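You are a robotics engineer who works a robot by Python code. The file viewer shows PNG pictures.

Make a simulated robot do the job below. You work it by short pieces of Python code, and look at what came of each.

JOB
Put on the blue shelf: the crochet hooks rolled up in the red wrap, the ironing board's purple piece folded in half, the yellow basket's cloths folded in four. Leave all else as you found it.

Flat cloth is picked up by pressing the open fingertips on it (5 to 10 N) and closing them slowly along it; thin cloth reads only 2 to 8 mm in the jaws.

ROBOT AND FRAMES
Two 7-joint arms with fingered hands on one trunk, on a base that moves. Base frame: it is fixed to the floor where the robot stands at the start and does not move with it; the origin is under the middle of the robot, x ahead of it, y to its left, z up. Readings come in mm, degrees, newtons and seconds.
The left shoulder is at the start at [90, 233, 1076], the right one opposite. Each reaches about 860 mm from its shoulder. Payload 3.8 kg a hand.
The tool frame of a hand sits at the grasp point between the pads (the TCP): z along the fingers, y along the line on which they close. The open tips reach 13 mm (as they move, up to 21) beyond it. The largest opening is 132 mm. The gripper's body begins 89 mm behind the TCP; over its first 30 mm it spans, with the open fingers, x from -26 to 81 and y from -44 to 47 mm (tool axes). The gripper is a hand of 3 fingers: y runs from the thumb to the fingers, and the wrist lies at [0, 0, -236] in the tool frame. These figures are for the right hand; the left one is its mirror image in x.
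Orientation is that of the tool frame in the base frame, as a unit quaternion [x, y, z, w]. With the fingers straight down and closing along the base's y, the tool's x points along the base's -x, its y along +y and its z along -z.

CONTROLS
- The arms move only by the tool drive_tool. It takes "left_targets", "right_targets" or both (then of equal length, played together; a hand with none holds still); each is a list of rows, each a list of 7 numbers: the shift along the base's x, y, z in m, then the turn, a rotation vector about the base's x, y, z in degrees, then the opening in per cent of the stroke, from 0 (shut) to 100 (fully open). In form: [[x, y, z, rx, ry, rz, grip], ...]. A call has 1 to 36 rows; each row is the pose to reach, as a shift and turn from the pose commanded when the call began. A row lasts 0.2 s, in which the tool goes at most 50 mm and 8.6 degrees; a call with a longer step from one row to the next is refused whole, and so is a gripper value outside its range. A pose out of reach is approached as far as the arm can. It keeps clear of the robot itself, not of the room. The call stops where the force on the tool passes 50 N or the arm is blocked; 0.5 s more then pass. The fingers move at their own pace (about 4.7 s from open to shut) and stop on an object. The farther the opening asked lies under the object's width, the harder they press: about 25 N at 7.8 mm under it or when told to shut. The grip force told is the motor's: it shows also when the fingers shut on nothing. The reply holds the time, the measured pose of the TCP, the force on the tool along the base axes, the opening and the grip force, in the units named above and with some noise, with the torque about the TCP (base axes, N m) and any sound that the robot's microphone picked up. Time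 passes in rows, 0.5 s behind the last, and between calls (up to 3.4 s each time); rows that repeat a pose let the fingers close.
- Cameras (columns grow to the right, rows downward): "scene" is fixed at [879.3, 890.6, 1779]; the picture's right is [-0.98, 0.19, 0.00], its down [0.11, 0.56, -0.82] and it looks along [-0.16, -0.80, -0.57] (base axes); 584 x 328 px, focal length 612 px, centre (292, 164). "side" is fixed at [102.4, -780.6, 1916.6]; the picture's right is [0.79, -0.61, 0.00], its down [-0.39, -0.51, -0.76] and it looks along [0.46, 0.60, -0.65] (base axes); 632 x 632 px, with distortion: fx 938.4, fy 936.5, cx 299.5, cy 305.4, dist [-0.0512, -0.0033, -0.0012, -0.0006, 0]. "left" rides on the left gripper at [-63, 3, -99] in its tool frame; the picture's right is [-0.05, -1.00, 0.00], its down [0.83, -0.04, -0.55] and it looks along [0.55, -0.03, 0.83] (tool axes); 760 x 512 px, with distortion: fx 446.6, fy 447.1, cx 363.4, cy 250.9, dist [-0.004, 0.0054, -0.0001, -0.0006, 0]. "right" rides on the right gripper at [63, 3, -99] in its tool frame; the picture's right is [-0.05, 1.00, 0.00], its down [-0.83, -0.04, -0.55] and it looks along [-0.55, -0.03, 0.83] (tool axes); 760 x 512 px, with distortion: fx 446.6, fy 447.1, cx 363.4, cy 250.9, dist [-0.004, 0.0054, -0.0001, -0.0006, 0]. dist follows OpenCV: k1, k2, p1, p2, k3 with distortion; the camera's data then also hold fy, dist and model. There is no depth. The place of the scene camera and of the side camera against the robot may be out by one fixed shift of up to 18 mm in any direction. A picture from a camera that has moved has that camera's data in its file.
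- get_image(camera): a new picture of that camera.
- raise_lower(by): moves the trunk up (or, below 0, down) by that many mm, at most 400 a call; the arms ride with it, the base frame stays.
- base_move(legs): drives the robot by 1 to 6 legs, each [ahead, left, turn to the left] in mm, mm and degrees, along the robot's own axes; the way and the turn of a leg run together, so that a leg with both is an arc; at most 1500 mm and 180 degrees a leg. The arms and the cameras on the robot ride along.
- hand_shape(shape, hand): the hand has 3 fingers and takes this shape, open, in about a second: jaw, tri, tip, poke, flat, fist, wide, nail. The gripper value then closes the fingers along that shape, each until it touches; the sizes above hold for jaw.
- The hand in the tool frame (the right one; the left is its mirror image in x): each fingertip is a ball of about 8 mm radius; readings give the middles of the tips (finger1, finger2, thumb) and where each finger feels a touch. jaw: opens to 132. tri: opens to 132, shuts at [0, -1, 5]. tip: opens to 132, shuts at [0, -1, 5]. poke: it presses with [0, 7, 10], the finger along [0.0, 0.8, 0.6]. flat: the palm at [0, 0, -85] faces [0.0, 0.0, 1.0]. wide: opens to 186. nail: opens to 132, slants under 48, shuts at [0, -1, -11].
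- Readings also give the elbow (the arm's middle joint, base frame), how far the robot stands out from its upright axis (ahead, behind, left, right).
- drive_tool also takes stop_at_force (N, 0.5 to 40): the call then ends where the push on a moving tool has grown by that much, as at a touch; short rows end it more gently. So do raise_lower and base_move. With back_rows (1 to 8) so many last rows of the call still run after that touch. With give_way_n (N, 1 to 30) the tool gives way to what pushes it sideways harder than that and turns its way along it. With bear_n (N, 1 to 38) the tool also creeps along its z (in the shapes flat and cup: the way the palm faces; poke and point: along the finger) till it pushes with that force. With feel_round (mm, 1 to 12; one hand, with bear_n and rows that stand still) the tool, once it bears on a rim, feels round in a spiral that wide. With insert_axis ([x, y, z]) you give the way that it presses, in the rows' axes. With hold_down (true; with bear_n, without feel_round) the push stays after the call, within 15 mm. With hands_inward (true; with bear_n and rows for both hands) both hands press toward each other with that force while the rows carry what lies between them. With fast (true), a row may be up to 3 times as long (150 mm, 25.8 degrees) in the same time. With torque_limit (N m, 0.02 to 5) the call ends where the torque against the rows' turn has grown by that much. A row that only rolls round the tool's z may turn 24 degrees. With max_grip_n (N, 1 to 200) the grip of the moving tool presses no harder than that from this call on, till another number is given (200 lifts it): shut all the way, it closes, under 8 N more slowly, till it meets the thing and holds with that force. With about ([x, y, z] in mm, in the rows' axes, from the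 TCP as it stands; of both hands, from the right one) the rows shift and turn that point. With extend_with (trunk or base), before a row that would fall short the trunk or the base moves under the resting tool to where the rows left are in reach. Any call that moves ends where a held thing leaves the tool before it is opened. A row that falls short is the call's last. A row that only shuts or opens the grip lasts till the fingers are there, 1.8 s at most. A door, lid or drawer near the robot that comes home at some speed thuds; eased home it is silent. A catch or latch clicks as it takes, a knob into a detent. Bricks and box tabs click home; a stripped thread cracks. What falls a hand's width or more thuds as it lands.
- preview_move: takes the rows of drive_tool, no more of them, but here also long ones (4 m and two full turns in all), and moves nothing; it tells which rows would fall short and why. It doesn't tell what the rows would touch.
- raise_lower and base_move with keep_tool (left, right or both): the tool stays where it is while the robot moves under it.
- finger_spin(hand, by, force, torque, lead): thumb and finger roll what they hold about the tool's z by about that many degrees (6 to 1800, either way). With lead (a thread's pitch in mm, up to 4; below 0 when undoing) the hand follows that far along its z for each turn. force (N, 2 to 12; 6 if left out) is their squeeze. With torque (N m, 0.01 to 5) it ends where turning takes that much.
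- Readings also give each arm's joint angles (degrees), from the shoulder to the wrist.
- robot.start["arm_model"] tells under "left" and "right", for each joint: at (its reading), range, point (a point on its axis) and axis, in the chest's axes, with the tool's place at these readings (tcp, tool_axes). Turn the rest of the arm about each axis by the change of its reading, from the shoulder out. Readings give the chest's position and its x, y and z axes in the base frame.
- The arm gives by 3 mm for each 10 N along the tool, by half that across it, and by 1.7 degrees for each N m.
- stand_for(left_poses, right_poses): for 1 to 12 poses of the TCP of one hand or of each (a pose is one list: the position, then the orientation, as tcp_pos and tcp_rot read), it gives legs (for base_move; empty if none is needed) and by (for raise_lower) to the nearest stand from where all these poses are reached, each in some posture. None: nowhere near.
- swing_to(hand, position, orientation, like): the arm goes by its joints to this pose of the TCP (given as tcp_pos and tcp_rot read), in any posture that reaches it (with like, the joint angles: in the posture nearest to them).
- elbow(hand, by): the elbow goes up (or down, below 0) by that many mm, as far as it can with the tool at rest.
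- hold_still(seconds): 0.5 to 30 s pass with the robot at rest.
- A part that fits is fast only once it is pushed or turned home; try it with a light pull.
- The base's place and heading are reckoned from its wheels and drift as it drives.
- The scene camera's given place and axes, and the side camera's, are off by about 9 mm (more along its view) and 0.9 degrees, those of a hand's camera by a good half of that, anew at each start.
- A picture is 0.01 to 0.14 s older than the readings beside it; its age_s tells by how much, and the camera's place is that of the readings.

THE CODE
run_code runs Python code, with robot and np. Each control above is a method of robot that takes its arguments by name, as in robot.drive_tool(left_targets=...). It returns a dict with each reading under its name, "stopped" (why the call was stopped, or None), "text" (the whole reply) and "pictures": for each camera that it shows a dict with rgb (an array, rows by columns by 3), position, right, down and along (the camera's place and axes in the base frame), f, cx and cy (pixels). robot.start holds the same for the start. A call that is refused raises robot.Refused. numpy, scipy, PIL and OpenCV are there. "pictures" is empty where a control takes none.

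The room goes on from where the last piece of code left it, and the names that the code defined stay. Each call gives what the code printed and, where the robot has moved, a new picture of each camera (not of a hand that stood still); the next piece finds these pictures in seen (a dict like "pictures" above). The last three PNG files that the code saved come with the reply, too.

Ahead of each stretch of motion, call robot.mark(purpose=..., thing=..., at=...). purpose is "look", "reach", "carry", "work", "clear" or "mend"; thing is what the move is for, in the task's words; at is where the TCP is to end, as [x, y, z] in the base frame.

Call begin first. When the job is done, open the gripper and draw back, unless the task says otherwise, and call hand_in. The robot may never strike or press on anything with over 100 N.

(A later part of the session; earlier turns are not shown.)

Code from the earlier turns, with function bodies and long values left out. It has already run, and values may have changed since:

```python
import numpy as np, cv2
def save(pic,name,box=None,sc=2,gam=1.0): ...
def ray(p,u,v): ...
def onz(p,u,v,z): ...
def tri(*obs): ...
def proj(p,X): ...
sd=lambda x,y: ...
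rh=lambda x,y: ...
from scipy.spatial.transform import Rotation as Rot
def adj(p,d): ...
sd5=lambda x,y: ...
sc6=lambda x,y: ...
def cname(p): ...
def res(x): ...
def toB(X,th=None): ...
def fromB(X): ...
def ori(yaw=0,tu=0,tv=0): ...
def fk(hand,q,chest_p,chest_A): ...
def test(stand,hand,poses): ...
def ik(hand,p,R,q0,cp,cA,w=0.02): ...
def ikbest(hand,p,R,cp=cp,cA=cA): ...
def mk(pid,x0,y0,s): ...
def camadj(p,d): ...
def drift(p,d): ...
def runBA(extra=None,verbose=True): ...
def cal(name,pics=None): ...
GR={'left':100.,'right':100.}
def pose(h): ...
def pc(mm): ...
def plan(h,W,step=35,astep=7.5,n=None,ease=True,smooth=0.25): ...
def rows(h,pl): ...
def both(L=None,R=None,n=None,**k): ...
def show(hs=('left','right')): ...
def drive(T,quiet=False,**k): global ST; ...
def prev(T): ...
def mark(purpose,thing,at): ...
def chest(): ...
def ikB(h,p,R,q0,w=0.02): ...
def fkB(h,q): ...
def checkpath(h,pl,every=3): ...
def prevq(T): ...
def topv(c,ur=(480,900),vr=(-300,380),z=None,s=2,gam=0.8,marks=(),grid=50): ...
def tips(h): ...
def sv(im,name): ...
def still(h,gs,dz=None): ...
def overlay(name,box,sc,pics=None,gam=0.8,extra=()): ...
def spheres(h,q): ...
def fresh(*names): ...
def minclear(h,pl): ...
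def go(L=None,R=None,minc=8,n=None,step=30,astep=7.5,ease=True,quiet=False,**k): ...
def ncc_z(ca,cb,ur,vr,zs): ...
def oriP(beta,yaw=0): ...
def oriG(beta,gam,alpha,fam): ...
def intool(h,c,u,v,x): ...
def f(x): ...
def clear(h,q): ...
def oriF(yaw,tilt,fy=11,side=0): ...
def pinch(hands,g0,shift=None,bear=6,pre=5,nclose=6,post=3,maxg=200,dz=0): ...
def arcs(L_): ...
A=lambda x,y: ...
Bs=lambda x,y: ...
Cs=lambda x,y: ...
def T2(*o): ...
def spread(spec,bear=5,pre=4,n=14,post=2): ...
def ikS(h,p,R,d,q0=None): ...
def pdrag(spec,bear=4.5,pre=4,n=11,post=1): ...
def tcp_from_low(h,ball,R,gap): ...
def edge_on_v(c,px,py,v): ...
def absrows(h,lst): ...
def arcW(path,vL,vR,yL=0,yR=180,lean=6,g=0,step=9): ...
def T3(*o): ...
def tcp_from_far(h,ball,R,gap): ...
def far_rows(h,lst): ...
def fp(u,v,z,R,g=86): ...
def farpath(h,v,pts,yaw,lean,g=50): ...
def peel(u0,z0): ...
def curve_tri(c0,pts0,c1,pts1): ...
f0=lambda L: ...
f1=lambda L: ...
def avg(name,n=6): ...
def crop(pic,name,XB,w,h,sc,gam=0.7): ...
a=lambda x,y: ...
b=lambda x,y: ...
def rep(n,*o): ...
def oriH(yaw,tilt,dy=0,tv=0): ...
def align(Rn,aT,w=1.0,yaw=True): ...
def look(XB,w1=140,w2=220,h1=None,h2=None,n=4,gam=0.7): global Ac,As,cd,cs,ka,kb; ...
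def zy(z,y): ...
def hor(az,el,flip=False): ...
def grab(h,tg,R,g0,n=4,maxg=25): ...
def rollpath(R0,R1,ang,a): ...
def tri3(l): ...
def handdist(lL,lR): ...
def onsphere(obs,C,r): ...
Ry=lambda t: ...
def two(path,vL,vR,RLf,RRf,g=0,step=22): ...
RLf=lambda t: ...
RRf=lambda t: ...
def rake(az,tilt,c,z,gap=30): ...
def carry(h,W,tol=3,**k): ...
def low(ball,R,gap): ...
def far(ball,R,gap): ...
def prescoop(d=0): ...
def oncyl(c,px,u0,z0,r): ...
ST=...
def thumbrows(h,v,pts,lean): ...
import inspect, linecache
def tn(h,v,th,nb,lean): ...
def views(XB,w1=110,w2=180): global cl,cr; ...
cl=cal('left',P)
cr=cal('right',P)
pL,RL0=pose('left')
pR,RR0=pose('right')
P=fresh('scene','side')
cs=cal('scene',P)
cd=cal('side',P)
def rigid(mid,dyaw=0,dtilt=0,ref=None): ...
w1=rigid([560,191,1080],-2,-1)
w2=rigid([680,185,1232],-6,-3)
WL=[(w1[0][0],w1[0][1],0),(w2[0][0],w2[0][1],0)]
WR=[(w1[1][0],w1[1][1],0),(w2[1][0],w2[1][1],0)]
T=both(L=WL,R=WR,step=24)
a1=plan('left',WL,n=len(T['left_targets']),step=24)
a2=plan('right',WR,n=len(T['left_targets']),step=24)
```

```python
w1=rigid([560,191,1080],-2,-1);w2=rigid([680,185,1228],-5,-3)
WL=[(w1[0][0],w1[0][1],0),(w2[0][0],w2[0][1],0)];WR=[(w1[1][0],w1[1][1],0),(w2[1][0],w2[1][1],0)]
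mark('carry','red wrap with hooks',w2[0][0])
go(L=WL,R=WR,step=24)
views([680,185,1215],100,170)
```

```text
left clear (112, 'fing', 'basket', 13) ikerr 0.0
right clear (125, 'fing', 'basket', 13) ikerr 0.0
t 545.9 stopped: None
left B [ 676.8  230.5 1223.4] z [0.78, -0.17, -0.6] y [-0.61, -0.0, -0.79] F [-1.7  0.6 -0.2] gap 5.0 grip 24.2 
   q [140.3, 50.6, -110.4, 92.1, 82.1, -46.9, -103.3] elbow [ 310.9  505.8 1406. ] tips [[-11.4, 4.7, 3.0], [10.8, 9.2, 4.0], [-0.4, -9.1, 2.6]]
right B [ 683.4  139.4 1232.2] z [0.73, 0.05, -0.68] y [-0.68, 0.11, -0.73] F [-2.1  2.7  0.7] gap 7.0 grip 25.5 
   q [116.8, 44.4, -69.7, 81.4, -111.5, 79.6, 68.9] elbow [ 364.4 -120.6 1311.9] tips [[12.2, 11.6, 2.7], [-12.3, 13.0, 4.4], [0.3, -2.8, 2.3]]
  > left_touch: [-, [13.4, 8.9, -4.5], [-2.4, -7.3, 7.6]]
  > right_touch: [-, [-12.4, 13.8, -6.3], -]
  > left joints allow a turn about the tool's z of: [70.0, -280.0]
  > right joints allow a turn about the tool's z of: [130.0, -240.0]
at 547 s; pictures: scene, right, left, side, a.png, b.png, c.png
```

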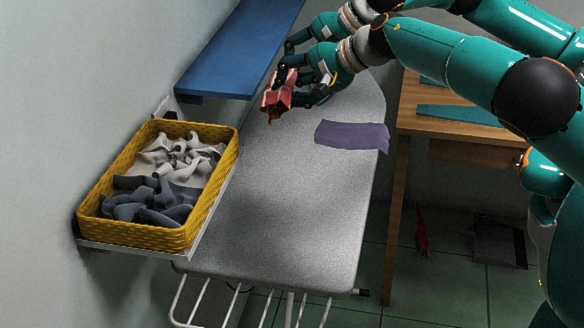

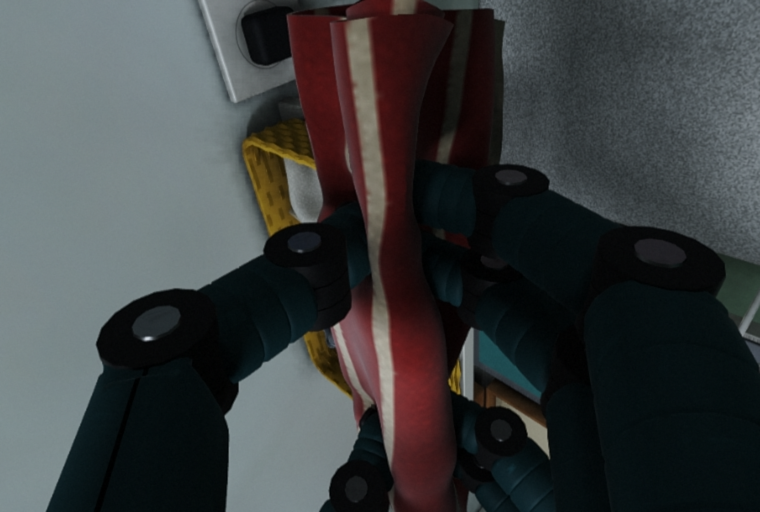

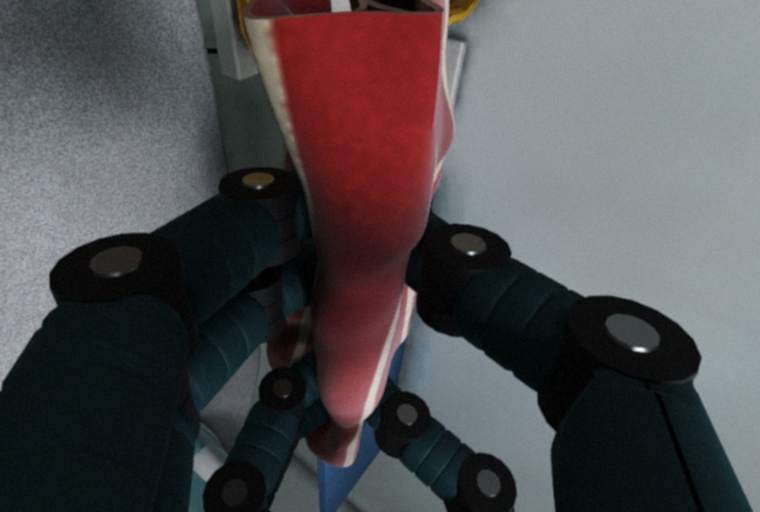

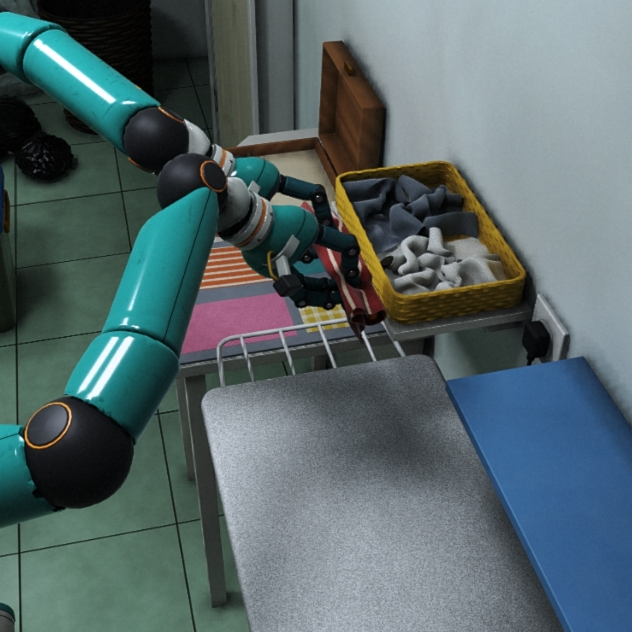

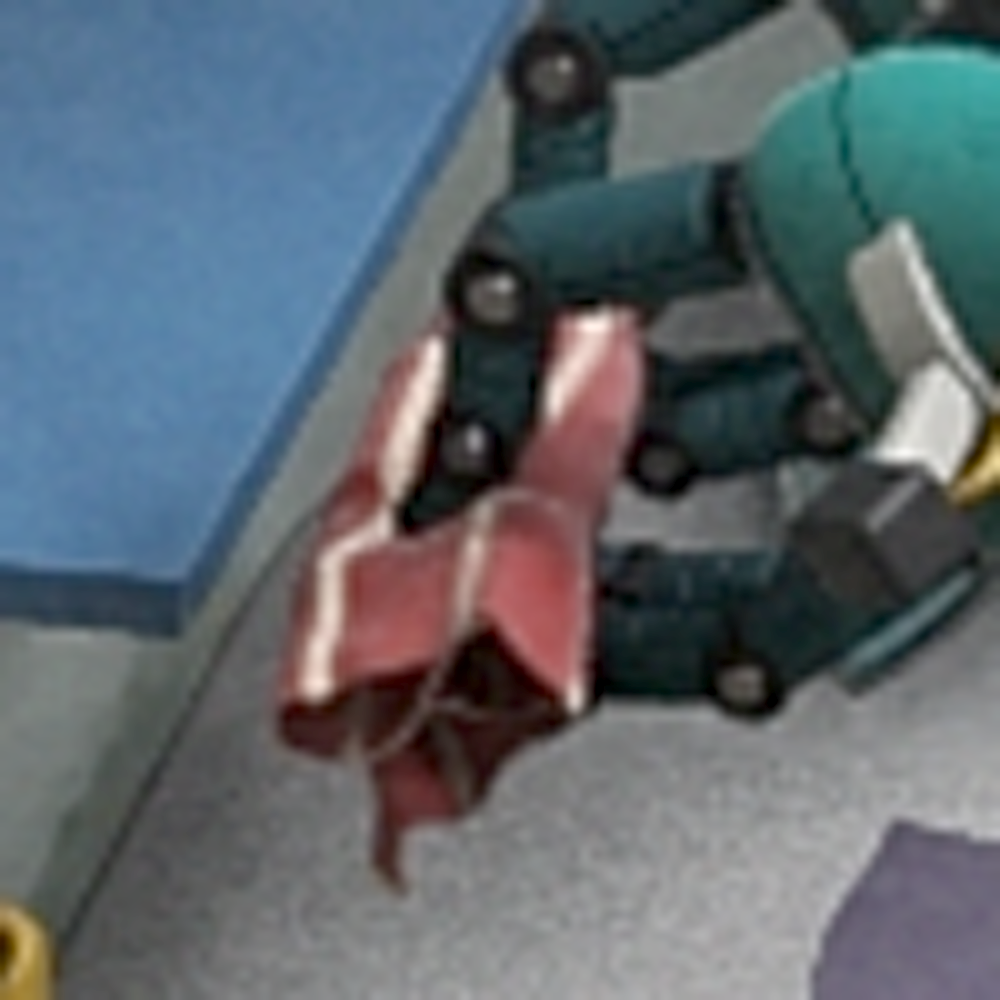

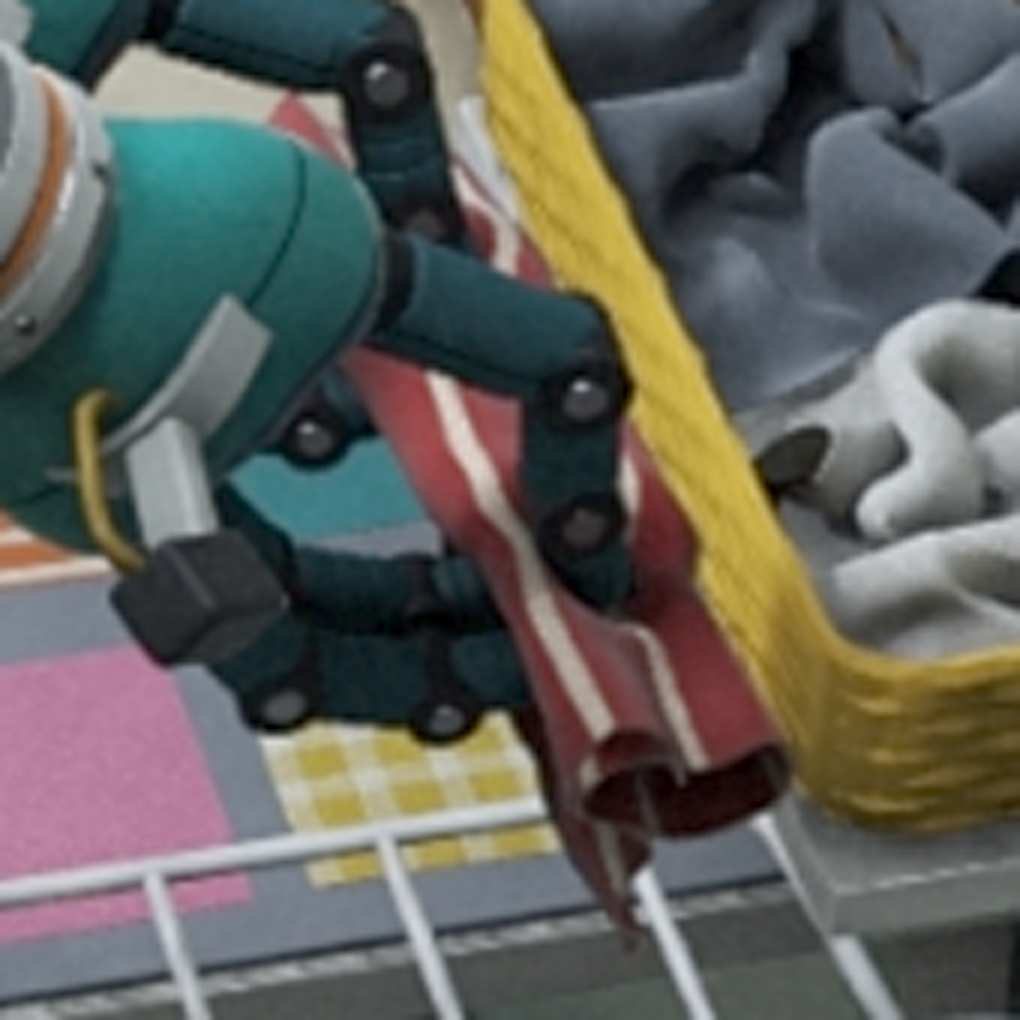

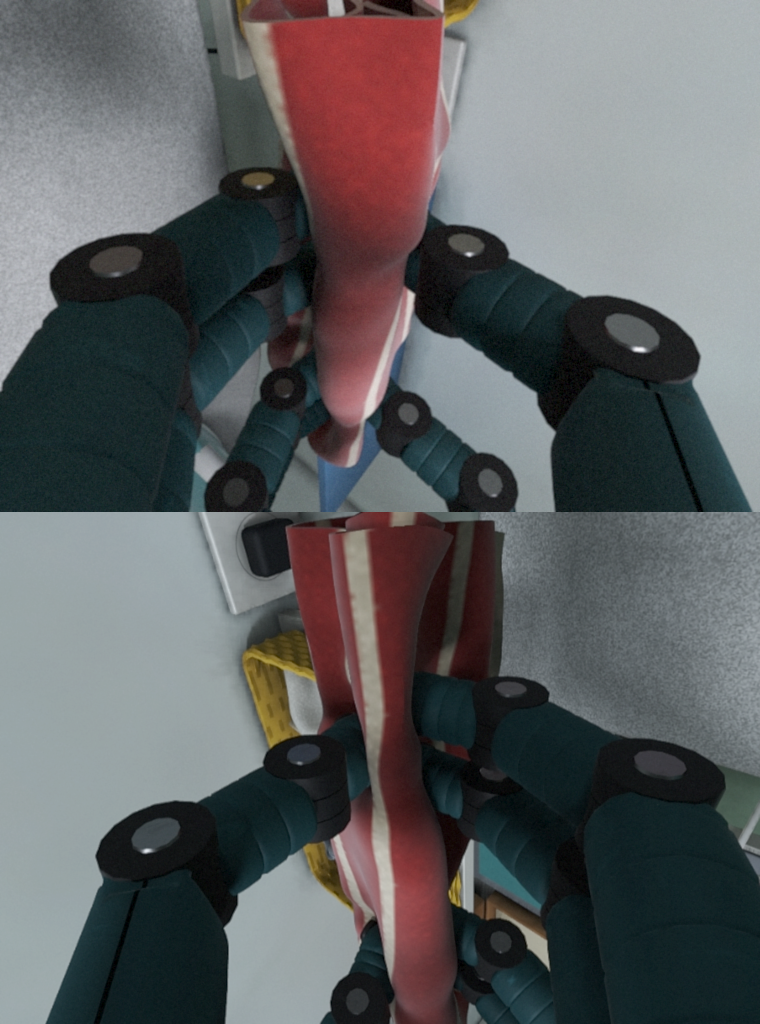

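```python
def baseB():
    x,y,h=ST['robot x, y, heading'];p=toB([x,y,0]);return p[0],p[1],h+23.7
def base_to(u,v,hd=None,**k):
    global ST
    bu,bv,h=baseB();d=Rot.from_rotvec([0,0,-np.radians(h)]).apply([u-bu,v-bv,0])
    turn=0 if hd is None else hd-h
    if abs(turn)>1e-6:
        # a leg with a turn is an arc: undo the mean rotation
        a_=np.radians(turn);s=(a_/2)/np.sin(a_/2);d=Rot.from_rotvec([0,0,-a_/2]).apply(d)*s
    ST=dict(robot.base_move(legs=[[float(d[0]),float(d[1]),float(turn)]],**k));print('base',np.round(baseB(),1),ST.get('stopped'))
print(baseB())
mark('carry','red wrap with hooks',pose('left')[0]+[143,-242,0])
base_to(180,-52)
show()
views([823,-57,1200],100,190)
```

```text
(np.float64(41.79344952240784), np.float64(190.89868406308608), -0.8000000000000007)
base [178.8 -52.3  -0.4] None
t 557.4 stopped: None
left B [ 815.5  -10.9 1224. ] z [0.78, -0.17, -0.6] y [-0.61, -0.01, -0.79] F [-2.4  1.1  0.9] gap 0.7 grip 11.3 
   q [140.3, 50.7, -110.3, 92.1, 82.0, -46.9, -103.1] elbow [ 450.4  263.1 1406. ] tips [[-12.2, 4.7, 4.8], [12.0, 9.8, 5.6], [0.1, -11.1, 4.0]]
right B [ 822.5 -102.3 1232.2] z [0.74, 0.05, -0.67] y [-0.68, 0.11, -0.73] F [-1.5  2.  -0.4] gap 6.2 grip 24.8 
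   q [116.8, 44.5, -69.7, 81.6, -111.8, 79.6, 69.2] elbow [ 504.9 -363.7 1312.1] tips [[12.2, 11.6, 2.7], [-12.3, 13.0, 4.4], [0.3, -2.8, 2.3]]
  > left_touch: [-, [12.7, 8.6, -3.8], [-4.6, -12.9, 15.2]]
at 558 s; pictures: scene, right, left, side, a.png, b.png, c.png
```

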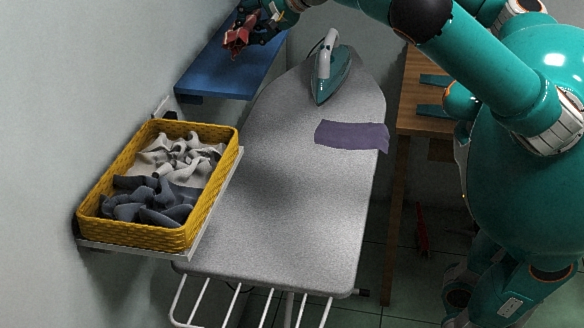

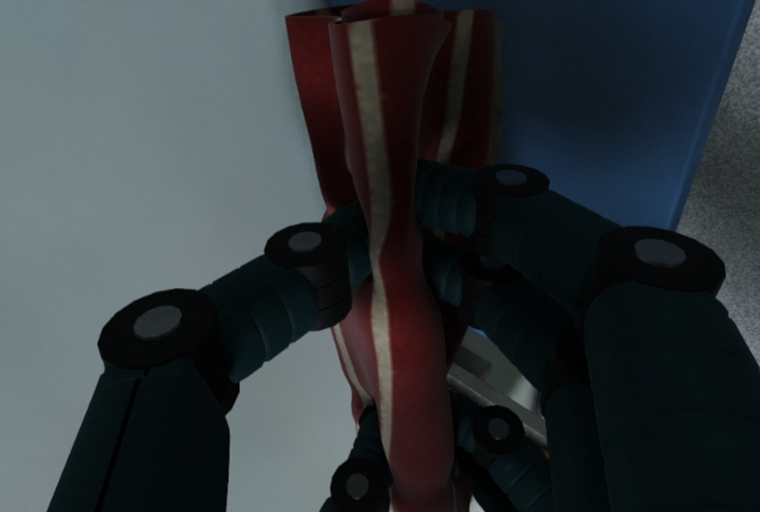

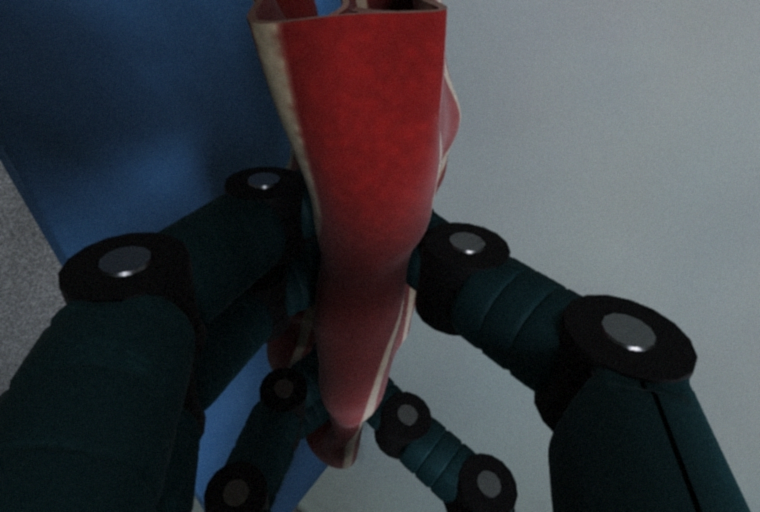

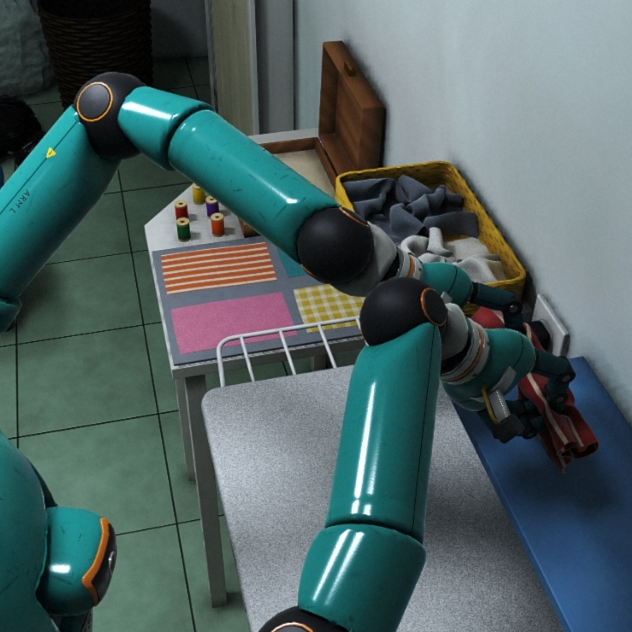

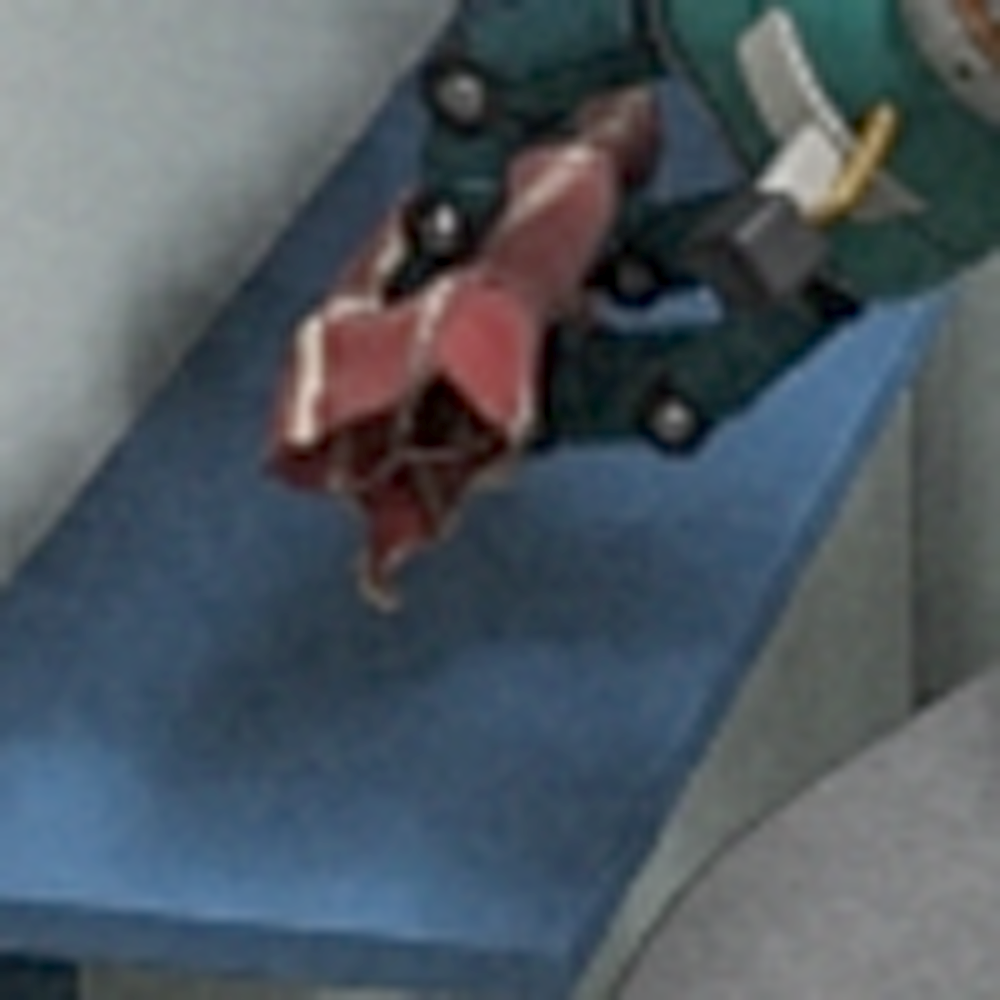

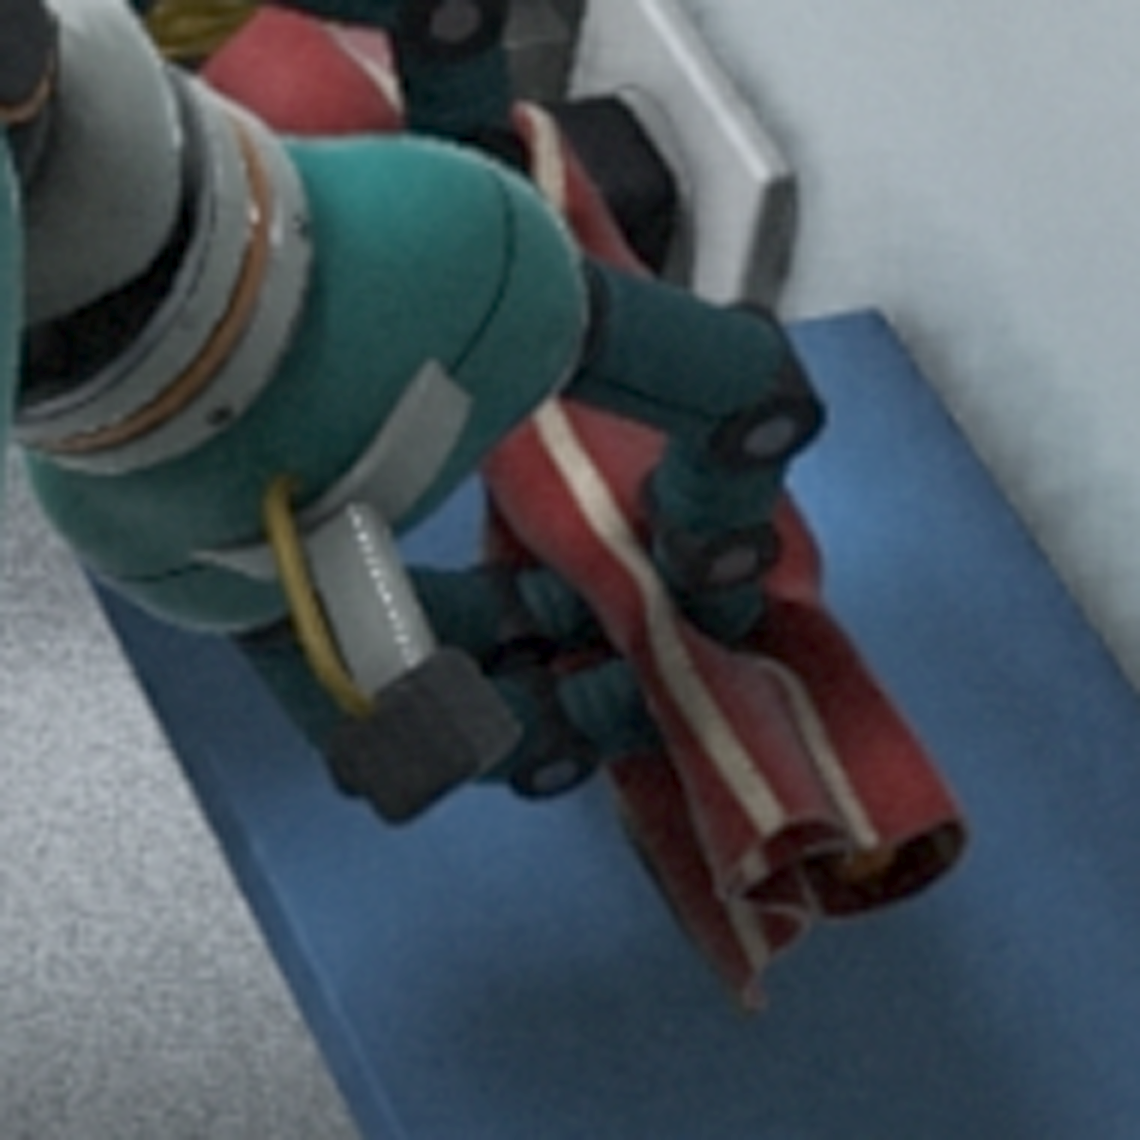

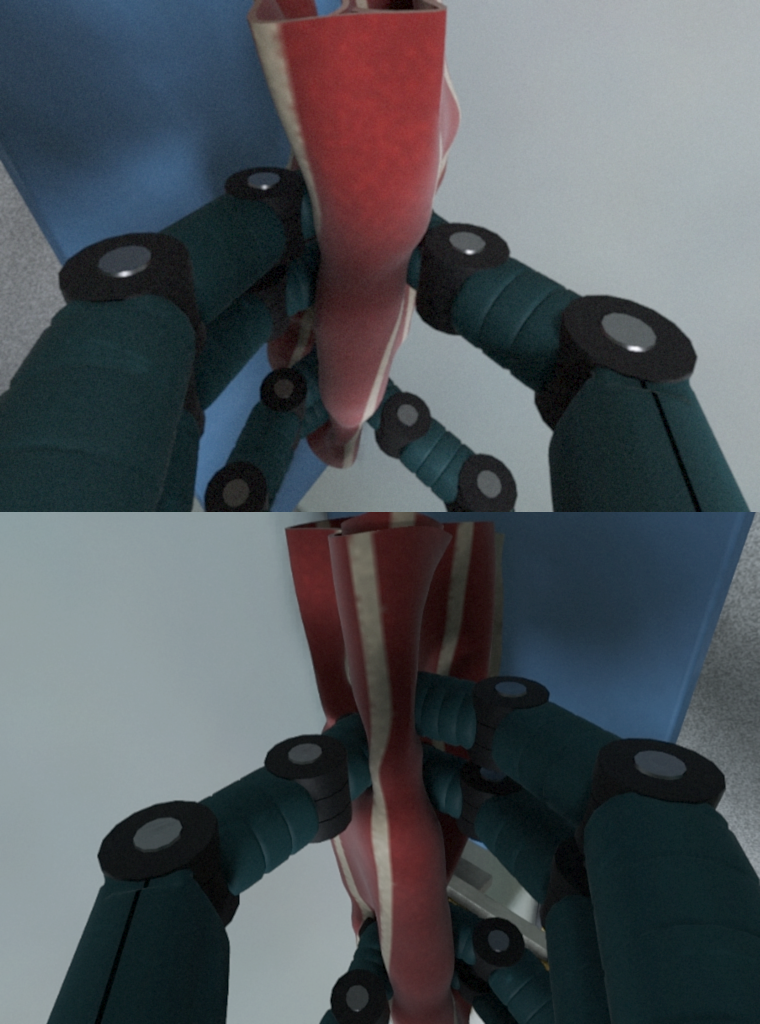

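```python
for nm,pa,pb in[('S2 left',(300,438),(525,108)),('near left',(518,440),(205,72)),('apex left',(435,378),(268,8))]:
    print(nm,T3(a(*pa),b(*pb)))
print('S1 right end',T3(b(768,832),(cr,360,22)),'far right',T3(b(965,830),(cr,287,17)),'tail right',T3(b(752,1012),(cr,503,20)))
print('tail left on z', toB(onz(*a(385,605),1168)))
for z in(1113,1121): print(z,'left cam edge',[toB(onz(cl,x,y,z)).round(1) for x,y in[(0,150),(60,258)]],'right cam edge',[toB(onz(cr,x,y,z)).round(1) for x,y in[(752,0),(676,228)]],'wall',toB(onz(cr,272,5,z)).round(1))
# hand joints seen by the fixed cams vs told
print('right thumb knuckle side',toB(onz(*b(762,440),1275)))
print(tips('left'),tips('right'))
```

```text
S2 left (array([ 845.7,   33.3, 1223.7]), [4.1, 4.1])
near left (array([ 790.3,   48.6, 1233.2]), [0.9, 0.9])
apex left (array([ 804.4,   51.2, 1245.4]), [1.6, 1.6])
S1 right end (array([ 804.5, -154.3, 1241.6]), [1.7, 1.7]) far right (array([ 843.4, -151.4, 1228.5]), [1.6, 1.6]) tail right (array([ 820.9, -139.8, 1177.1]), [1.7, 1.7])
tail left on z [ 836.4    1.2 1168. ]
1113 left cam edge [array([ 774.5,  -12.7, 1113. ]), array([ 773.6,  -58.9, 1113. ])] right cam edge [array([ 778.8, -130.7, 1113. ]), array([ 779.6,  -50.6, 1113. ])] wall [1029.5 -130.8 1113. ]
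1121 left cam edge [array([ 773.1,   -8.8, 1121. ]), array([ 772.2,  -52.7, 1121. ])] right cam edge [array([ 777.3, -132.4, 1121. ]), array([ 778.1,  -55.9, 1121. ])] wall [1016.8 -132.5 1121. ]
right thumb knuckle side [ 822.8 -101.1 1275. ]
[[ 818.     0.2 1216.1]
 [ 812.3  -23.8 1214.2]
 [ 825.4  -11.7 1230.4]] [[ 816.2 -113.1 1220.6]
 [ 817.4  -88.5 1221.1]
 [ 826.1 -102.8 1232.7]]
at 558 s; pictures: none, as the robot has not moved
```

```python
ref=(pose('left'),pose('right'));vm=(ref[0][0][1]+ref[1][0][1])/2
ws=[(rigid([900,vm,1200],-1,-2,ref),22),(rigid([923,vm,1177],-1,-3,ref),16),(rigid([921,vm,1166],-1,-4,ref),8),(rigid([909,vm,1152],-1,-5,ref),8),(rigid([895,vm,1140],-1,-6,ref),7)]
WL=[(w[0][0],w[0][1],0,s) for w,s in ws];WR=[(w[1][0]+[0,0,1.0*i/4],w[1][1],0,s) for i,(w,s) in enumerate(ws)]
mark('carry','red wrap with hooks',WL[-1][0])
go(L=WL,R=WR,step=20,minc=-30)
print(tips('left'),tips('right'))
views([895,-57,1135],100,190)
```

```text
left clear (-4, 'fing', 'blue', 13) ikerr 0.0
right clear (2, 'fing', 'blue', 13) ikerr 0.0
t 561.2 stopped: None
left B [ 892.6  -11.4 1135. ] z [0.71, -0.19, -0.68] y [-0.69, 0.01, -0.73] F [-3.3  2.6 -1. ] gap 0.8 grip 13.7 
   q [126.5, 41.4, -109.4, 71.8, 90.4, -40.8, -118.9] elbow [ 503.5  228.6 1339.9] tips [[-11.2, 7.4, 6.2], [12.3, 9.5, 4.9], [-0.3, -9.2, 5.0]]
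right B [ 897.4 -102.8 1150.1] z [0.67, 0.04, -0.74] y [-0.74, 0.12, -0.66] F [ 0.6 -0.2  9.4] gap 5.7 grip 24.8 
   q [111.0, 33.5, -71.7, 58.5, -111.3, 71.4, 57.6] elbow [ 528.  -314.3 1266. ] tips [[12.2, 11.6, 2.7], [-12.1, 13.1, 6.0], [0.3, -2.8, 2.3]]
  > right_touch: [-, [-11.7, 14.6, -6.1], -]
  > left joints allow a turn about the tool's z of: [50.0, -290.0]
  > right joints allow a turn about the tool's z of: [120.0, -230.0]
[[ 893.5   -1.5 1124. ]
 [ 887.8  -24.3 1126.3]
 [ 902.5  -12.1 1138.3]] [[ 889.8 -113.4 1139.1]
 [ 892.4  -89.  1138.3]
 [ 901.  -103.3 1150.2]]
at 562 s; pictures: scene, right, left, side, a.png, b.png, c.png
```

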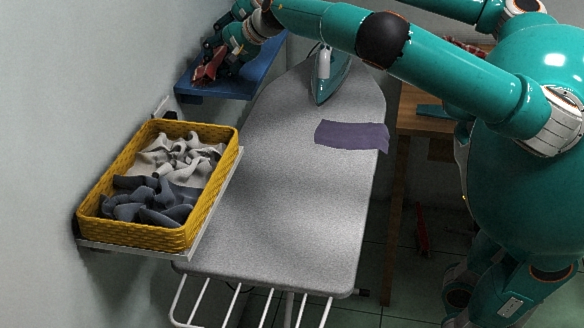

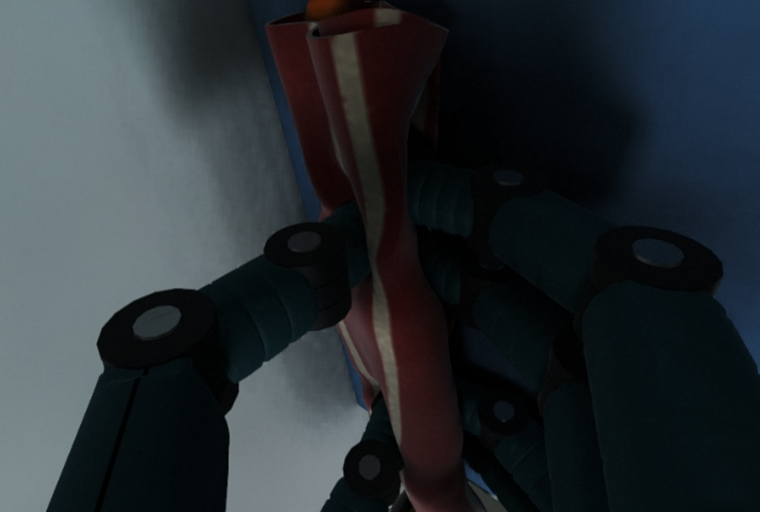

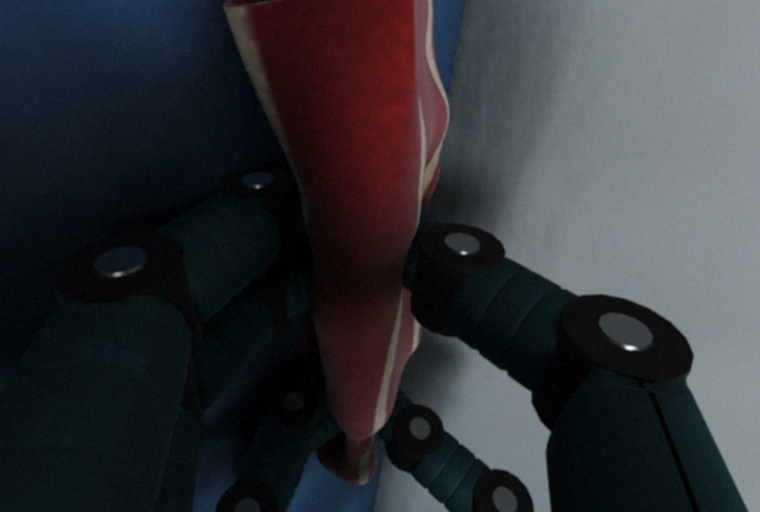

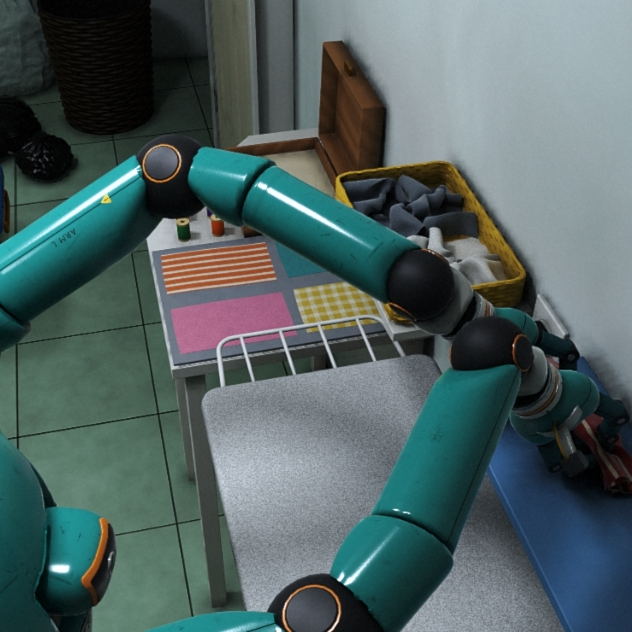

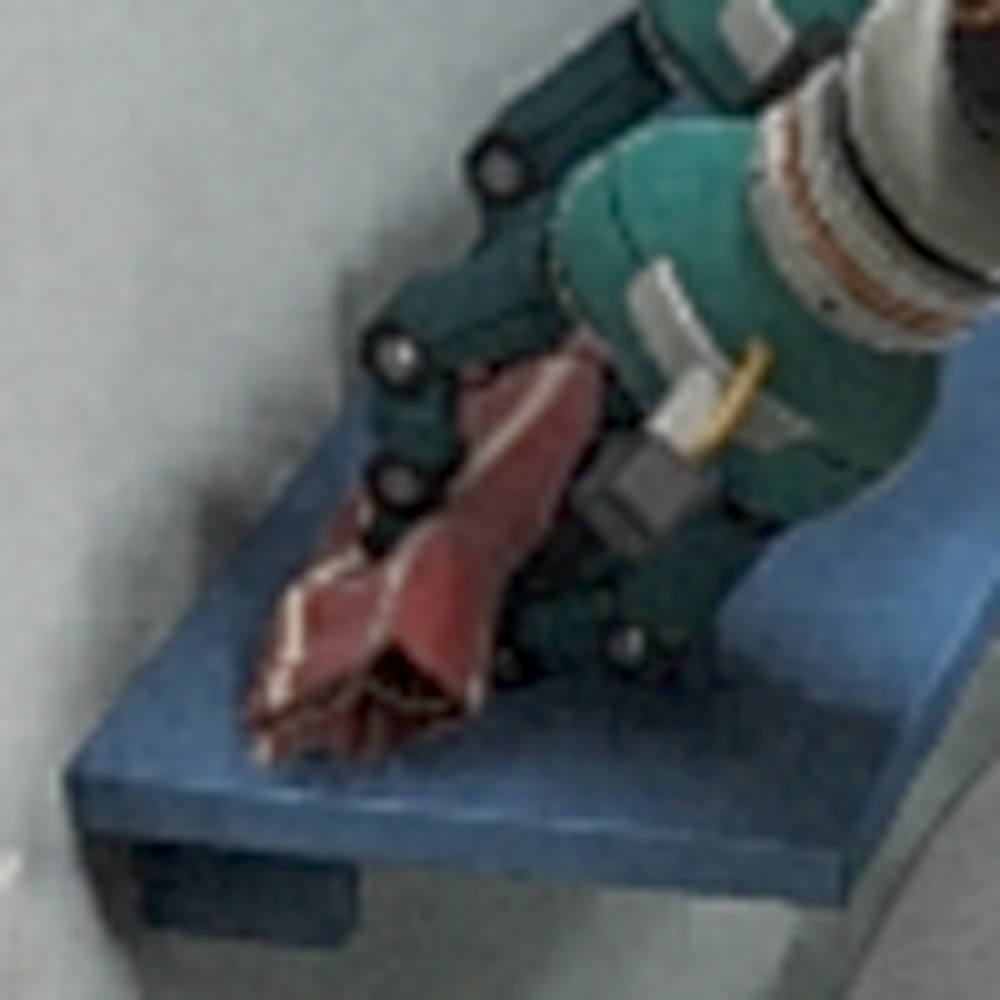

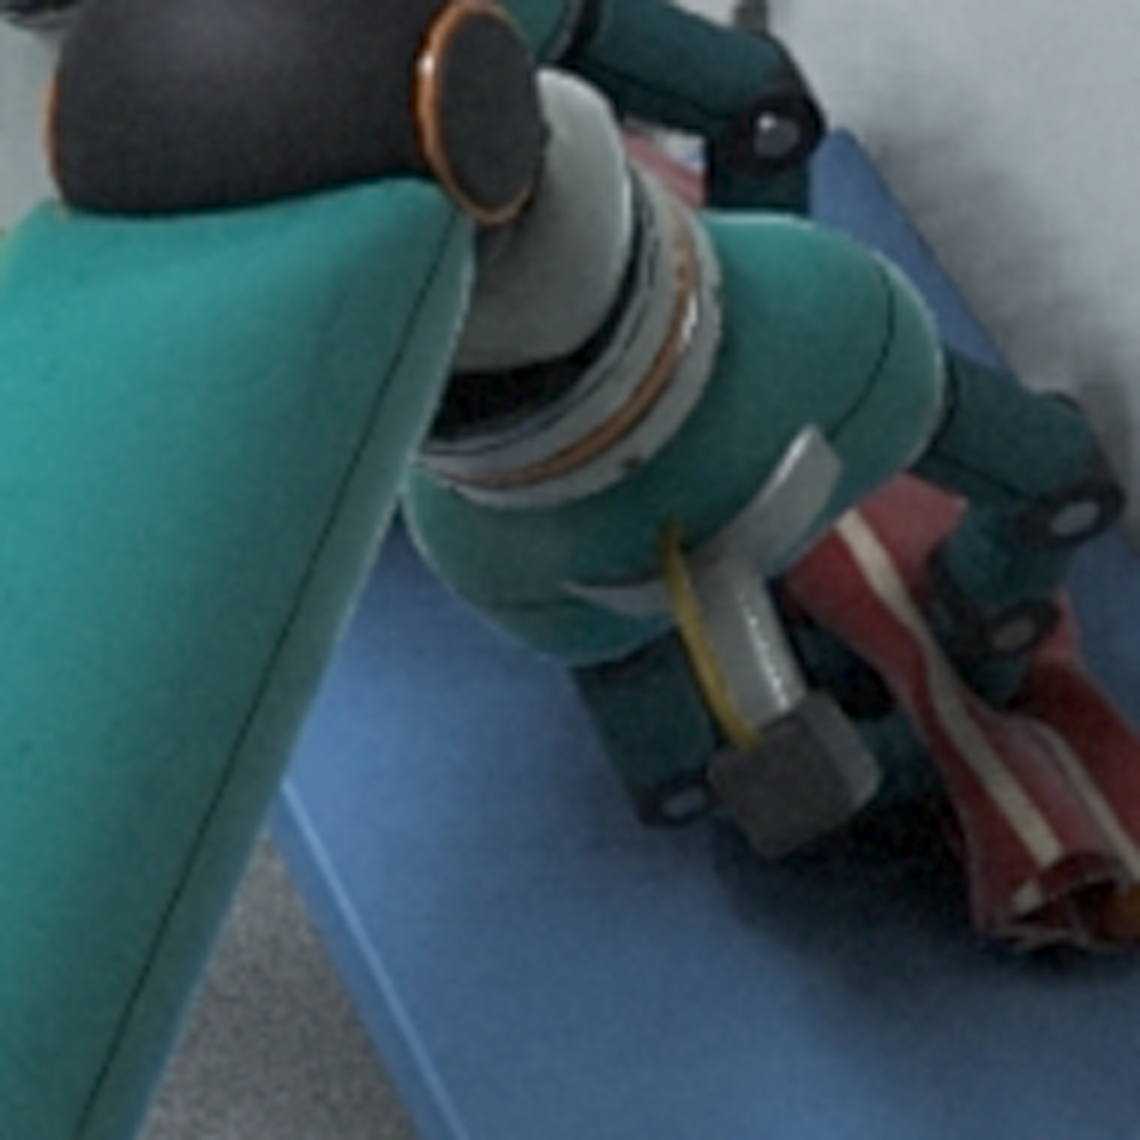

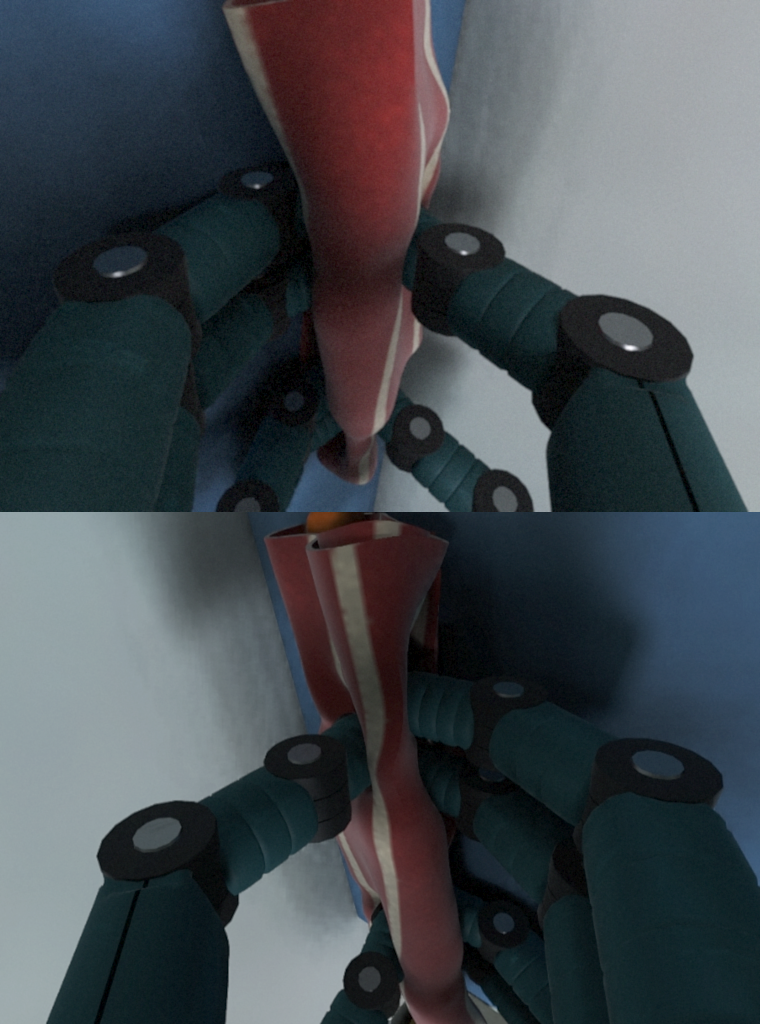

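```python
tl=tips('left')[:2].mean(0);tr=tips('right')[:2].mean(0)
RL=pose('left')[1];RR=pose('right')[1];pL0=pose('left')[0];pR0=pose('right')[0]
yl=-RL.apply([0,1,0]);yr=-RR.apply([0,1,0])
gs=[(3,30),(8,30),(13.5,30),(19,30),(24.5,30),(30,30)]
lL=[(pL0+yl*(g-1)/2+[-0.4*i,0,0.3*i],RL,pc(c)) for i,(g,c) in enumerate(gs)]
lR=[(pR0+yr*(g-1)/2+[-0.4*i,0,-2.5+0.0*i],RR,pc(c)) for i,(g,c) in enumerate(gs)]
print(GR)
T={'left_targets':absrows('left',lL),'right_targets':absrows('right',lR)}
# rows count from the commanded pose, which for the right hand lies about 3.5 mm under the measured one
for i,r_ in enumerate(T['right_targets']): r_[2]+=0.0025+0.0012*min(1,(i+1)/2)
print(np.round(T['right_targets'],4))
mark('clear','red wrap with hooks',lL[-1][0])
drive(T)
print(tips('left'),tips('right'))
views([895,-57,1135],100,190)
```

```text
{'left': 0.0, 'right': 0.0}
[[ 0.  -0.   0.  -0.   0.  -0.  22.7]
 [ 0.  -0.   0.  -0.   0.  -0.  22.7]
 [ 0.  -0.   0.  -0.   0.  -0.  22.7]
 [ 0.  -0.   0.  -0.   0.  -0.  22.7]
 [ 0.  -0.   0.  -0.   0.  -0.  22.7]
 [ 0.  -0.   0.  -0.   0.  -0.  22.7]]
t 564.2 stopped: None
left B [ 900.4  -11.  1147.6] z [0.71, -0.19, -0.68] y [-0.69, 0.01, -0.73] F [-3.2  2.2  0.9] gap 32.2 grip 0.0 
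   q [126.2, 40.6, -107.7, 68.2, 92.7, -42.4, -123.0] elbow [ 505.3  224.9 1338. ] tips [[-12.5, 27.3, 5.8], [12.2, 23.8, 4.8], [-0.1, -24.3, 4.0]]
right B [ 906.3 -104.6 1157.8] z [0.66, 0.04, -0.75] y [-0.75, 0.12, -0.65] F [-1.   0.2  2.5] gap 31.2 grip 0.0 
   q [112.0, 31.6, -71.2, 53.2, -110.0, 71.3, 54.2] elbow [ 528.2 -303.2 1269. ] tips [[12.5, 27.1, 6.3], [-11.9, 23.0, 4.7], [-0.5, -23.5, 4.6]]
  > left joints allow a turn about the tool's z of: [40.0, -300.0]
  > right joints allow a turn about the tool's z of: [120.0, -220.0]
[[ 887.5    0.3 1122.3]
 [ 885.7  -23.8 1128.6]
 [ 919.9  -11.8 1162.5]] [[ 889.4 -113.5 1134. ]
 [ 893.   -89.9 1140.5]
 [ 926.9 -106.8 1169.8]]
at 565 s; pictures: scene, right, left, side, a.png, b.png, c.png
```

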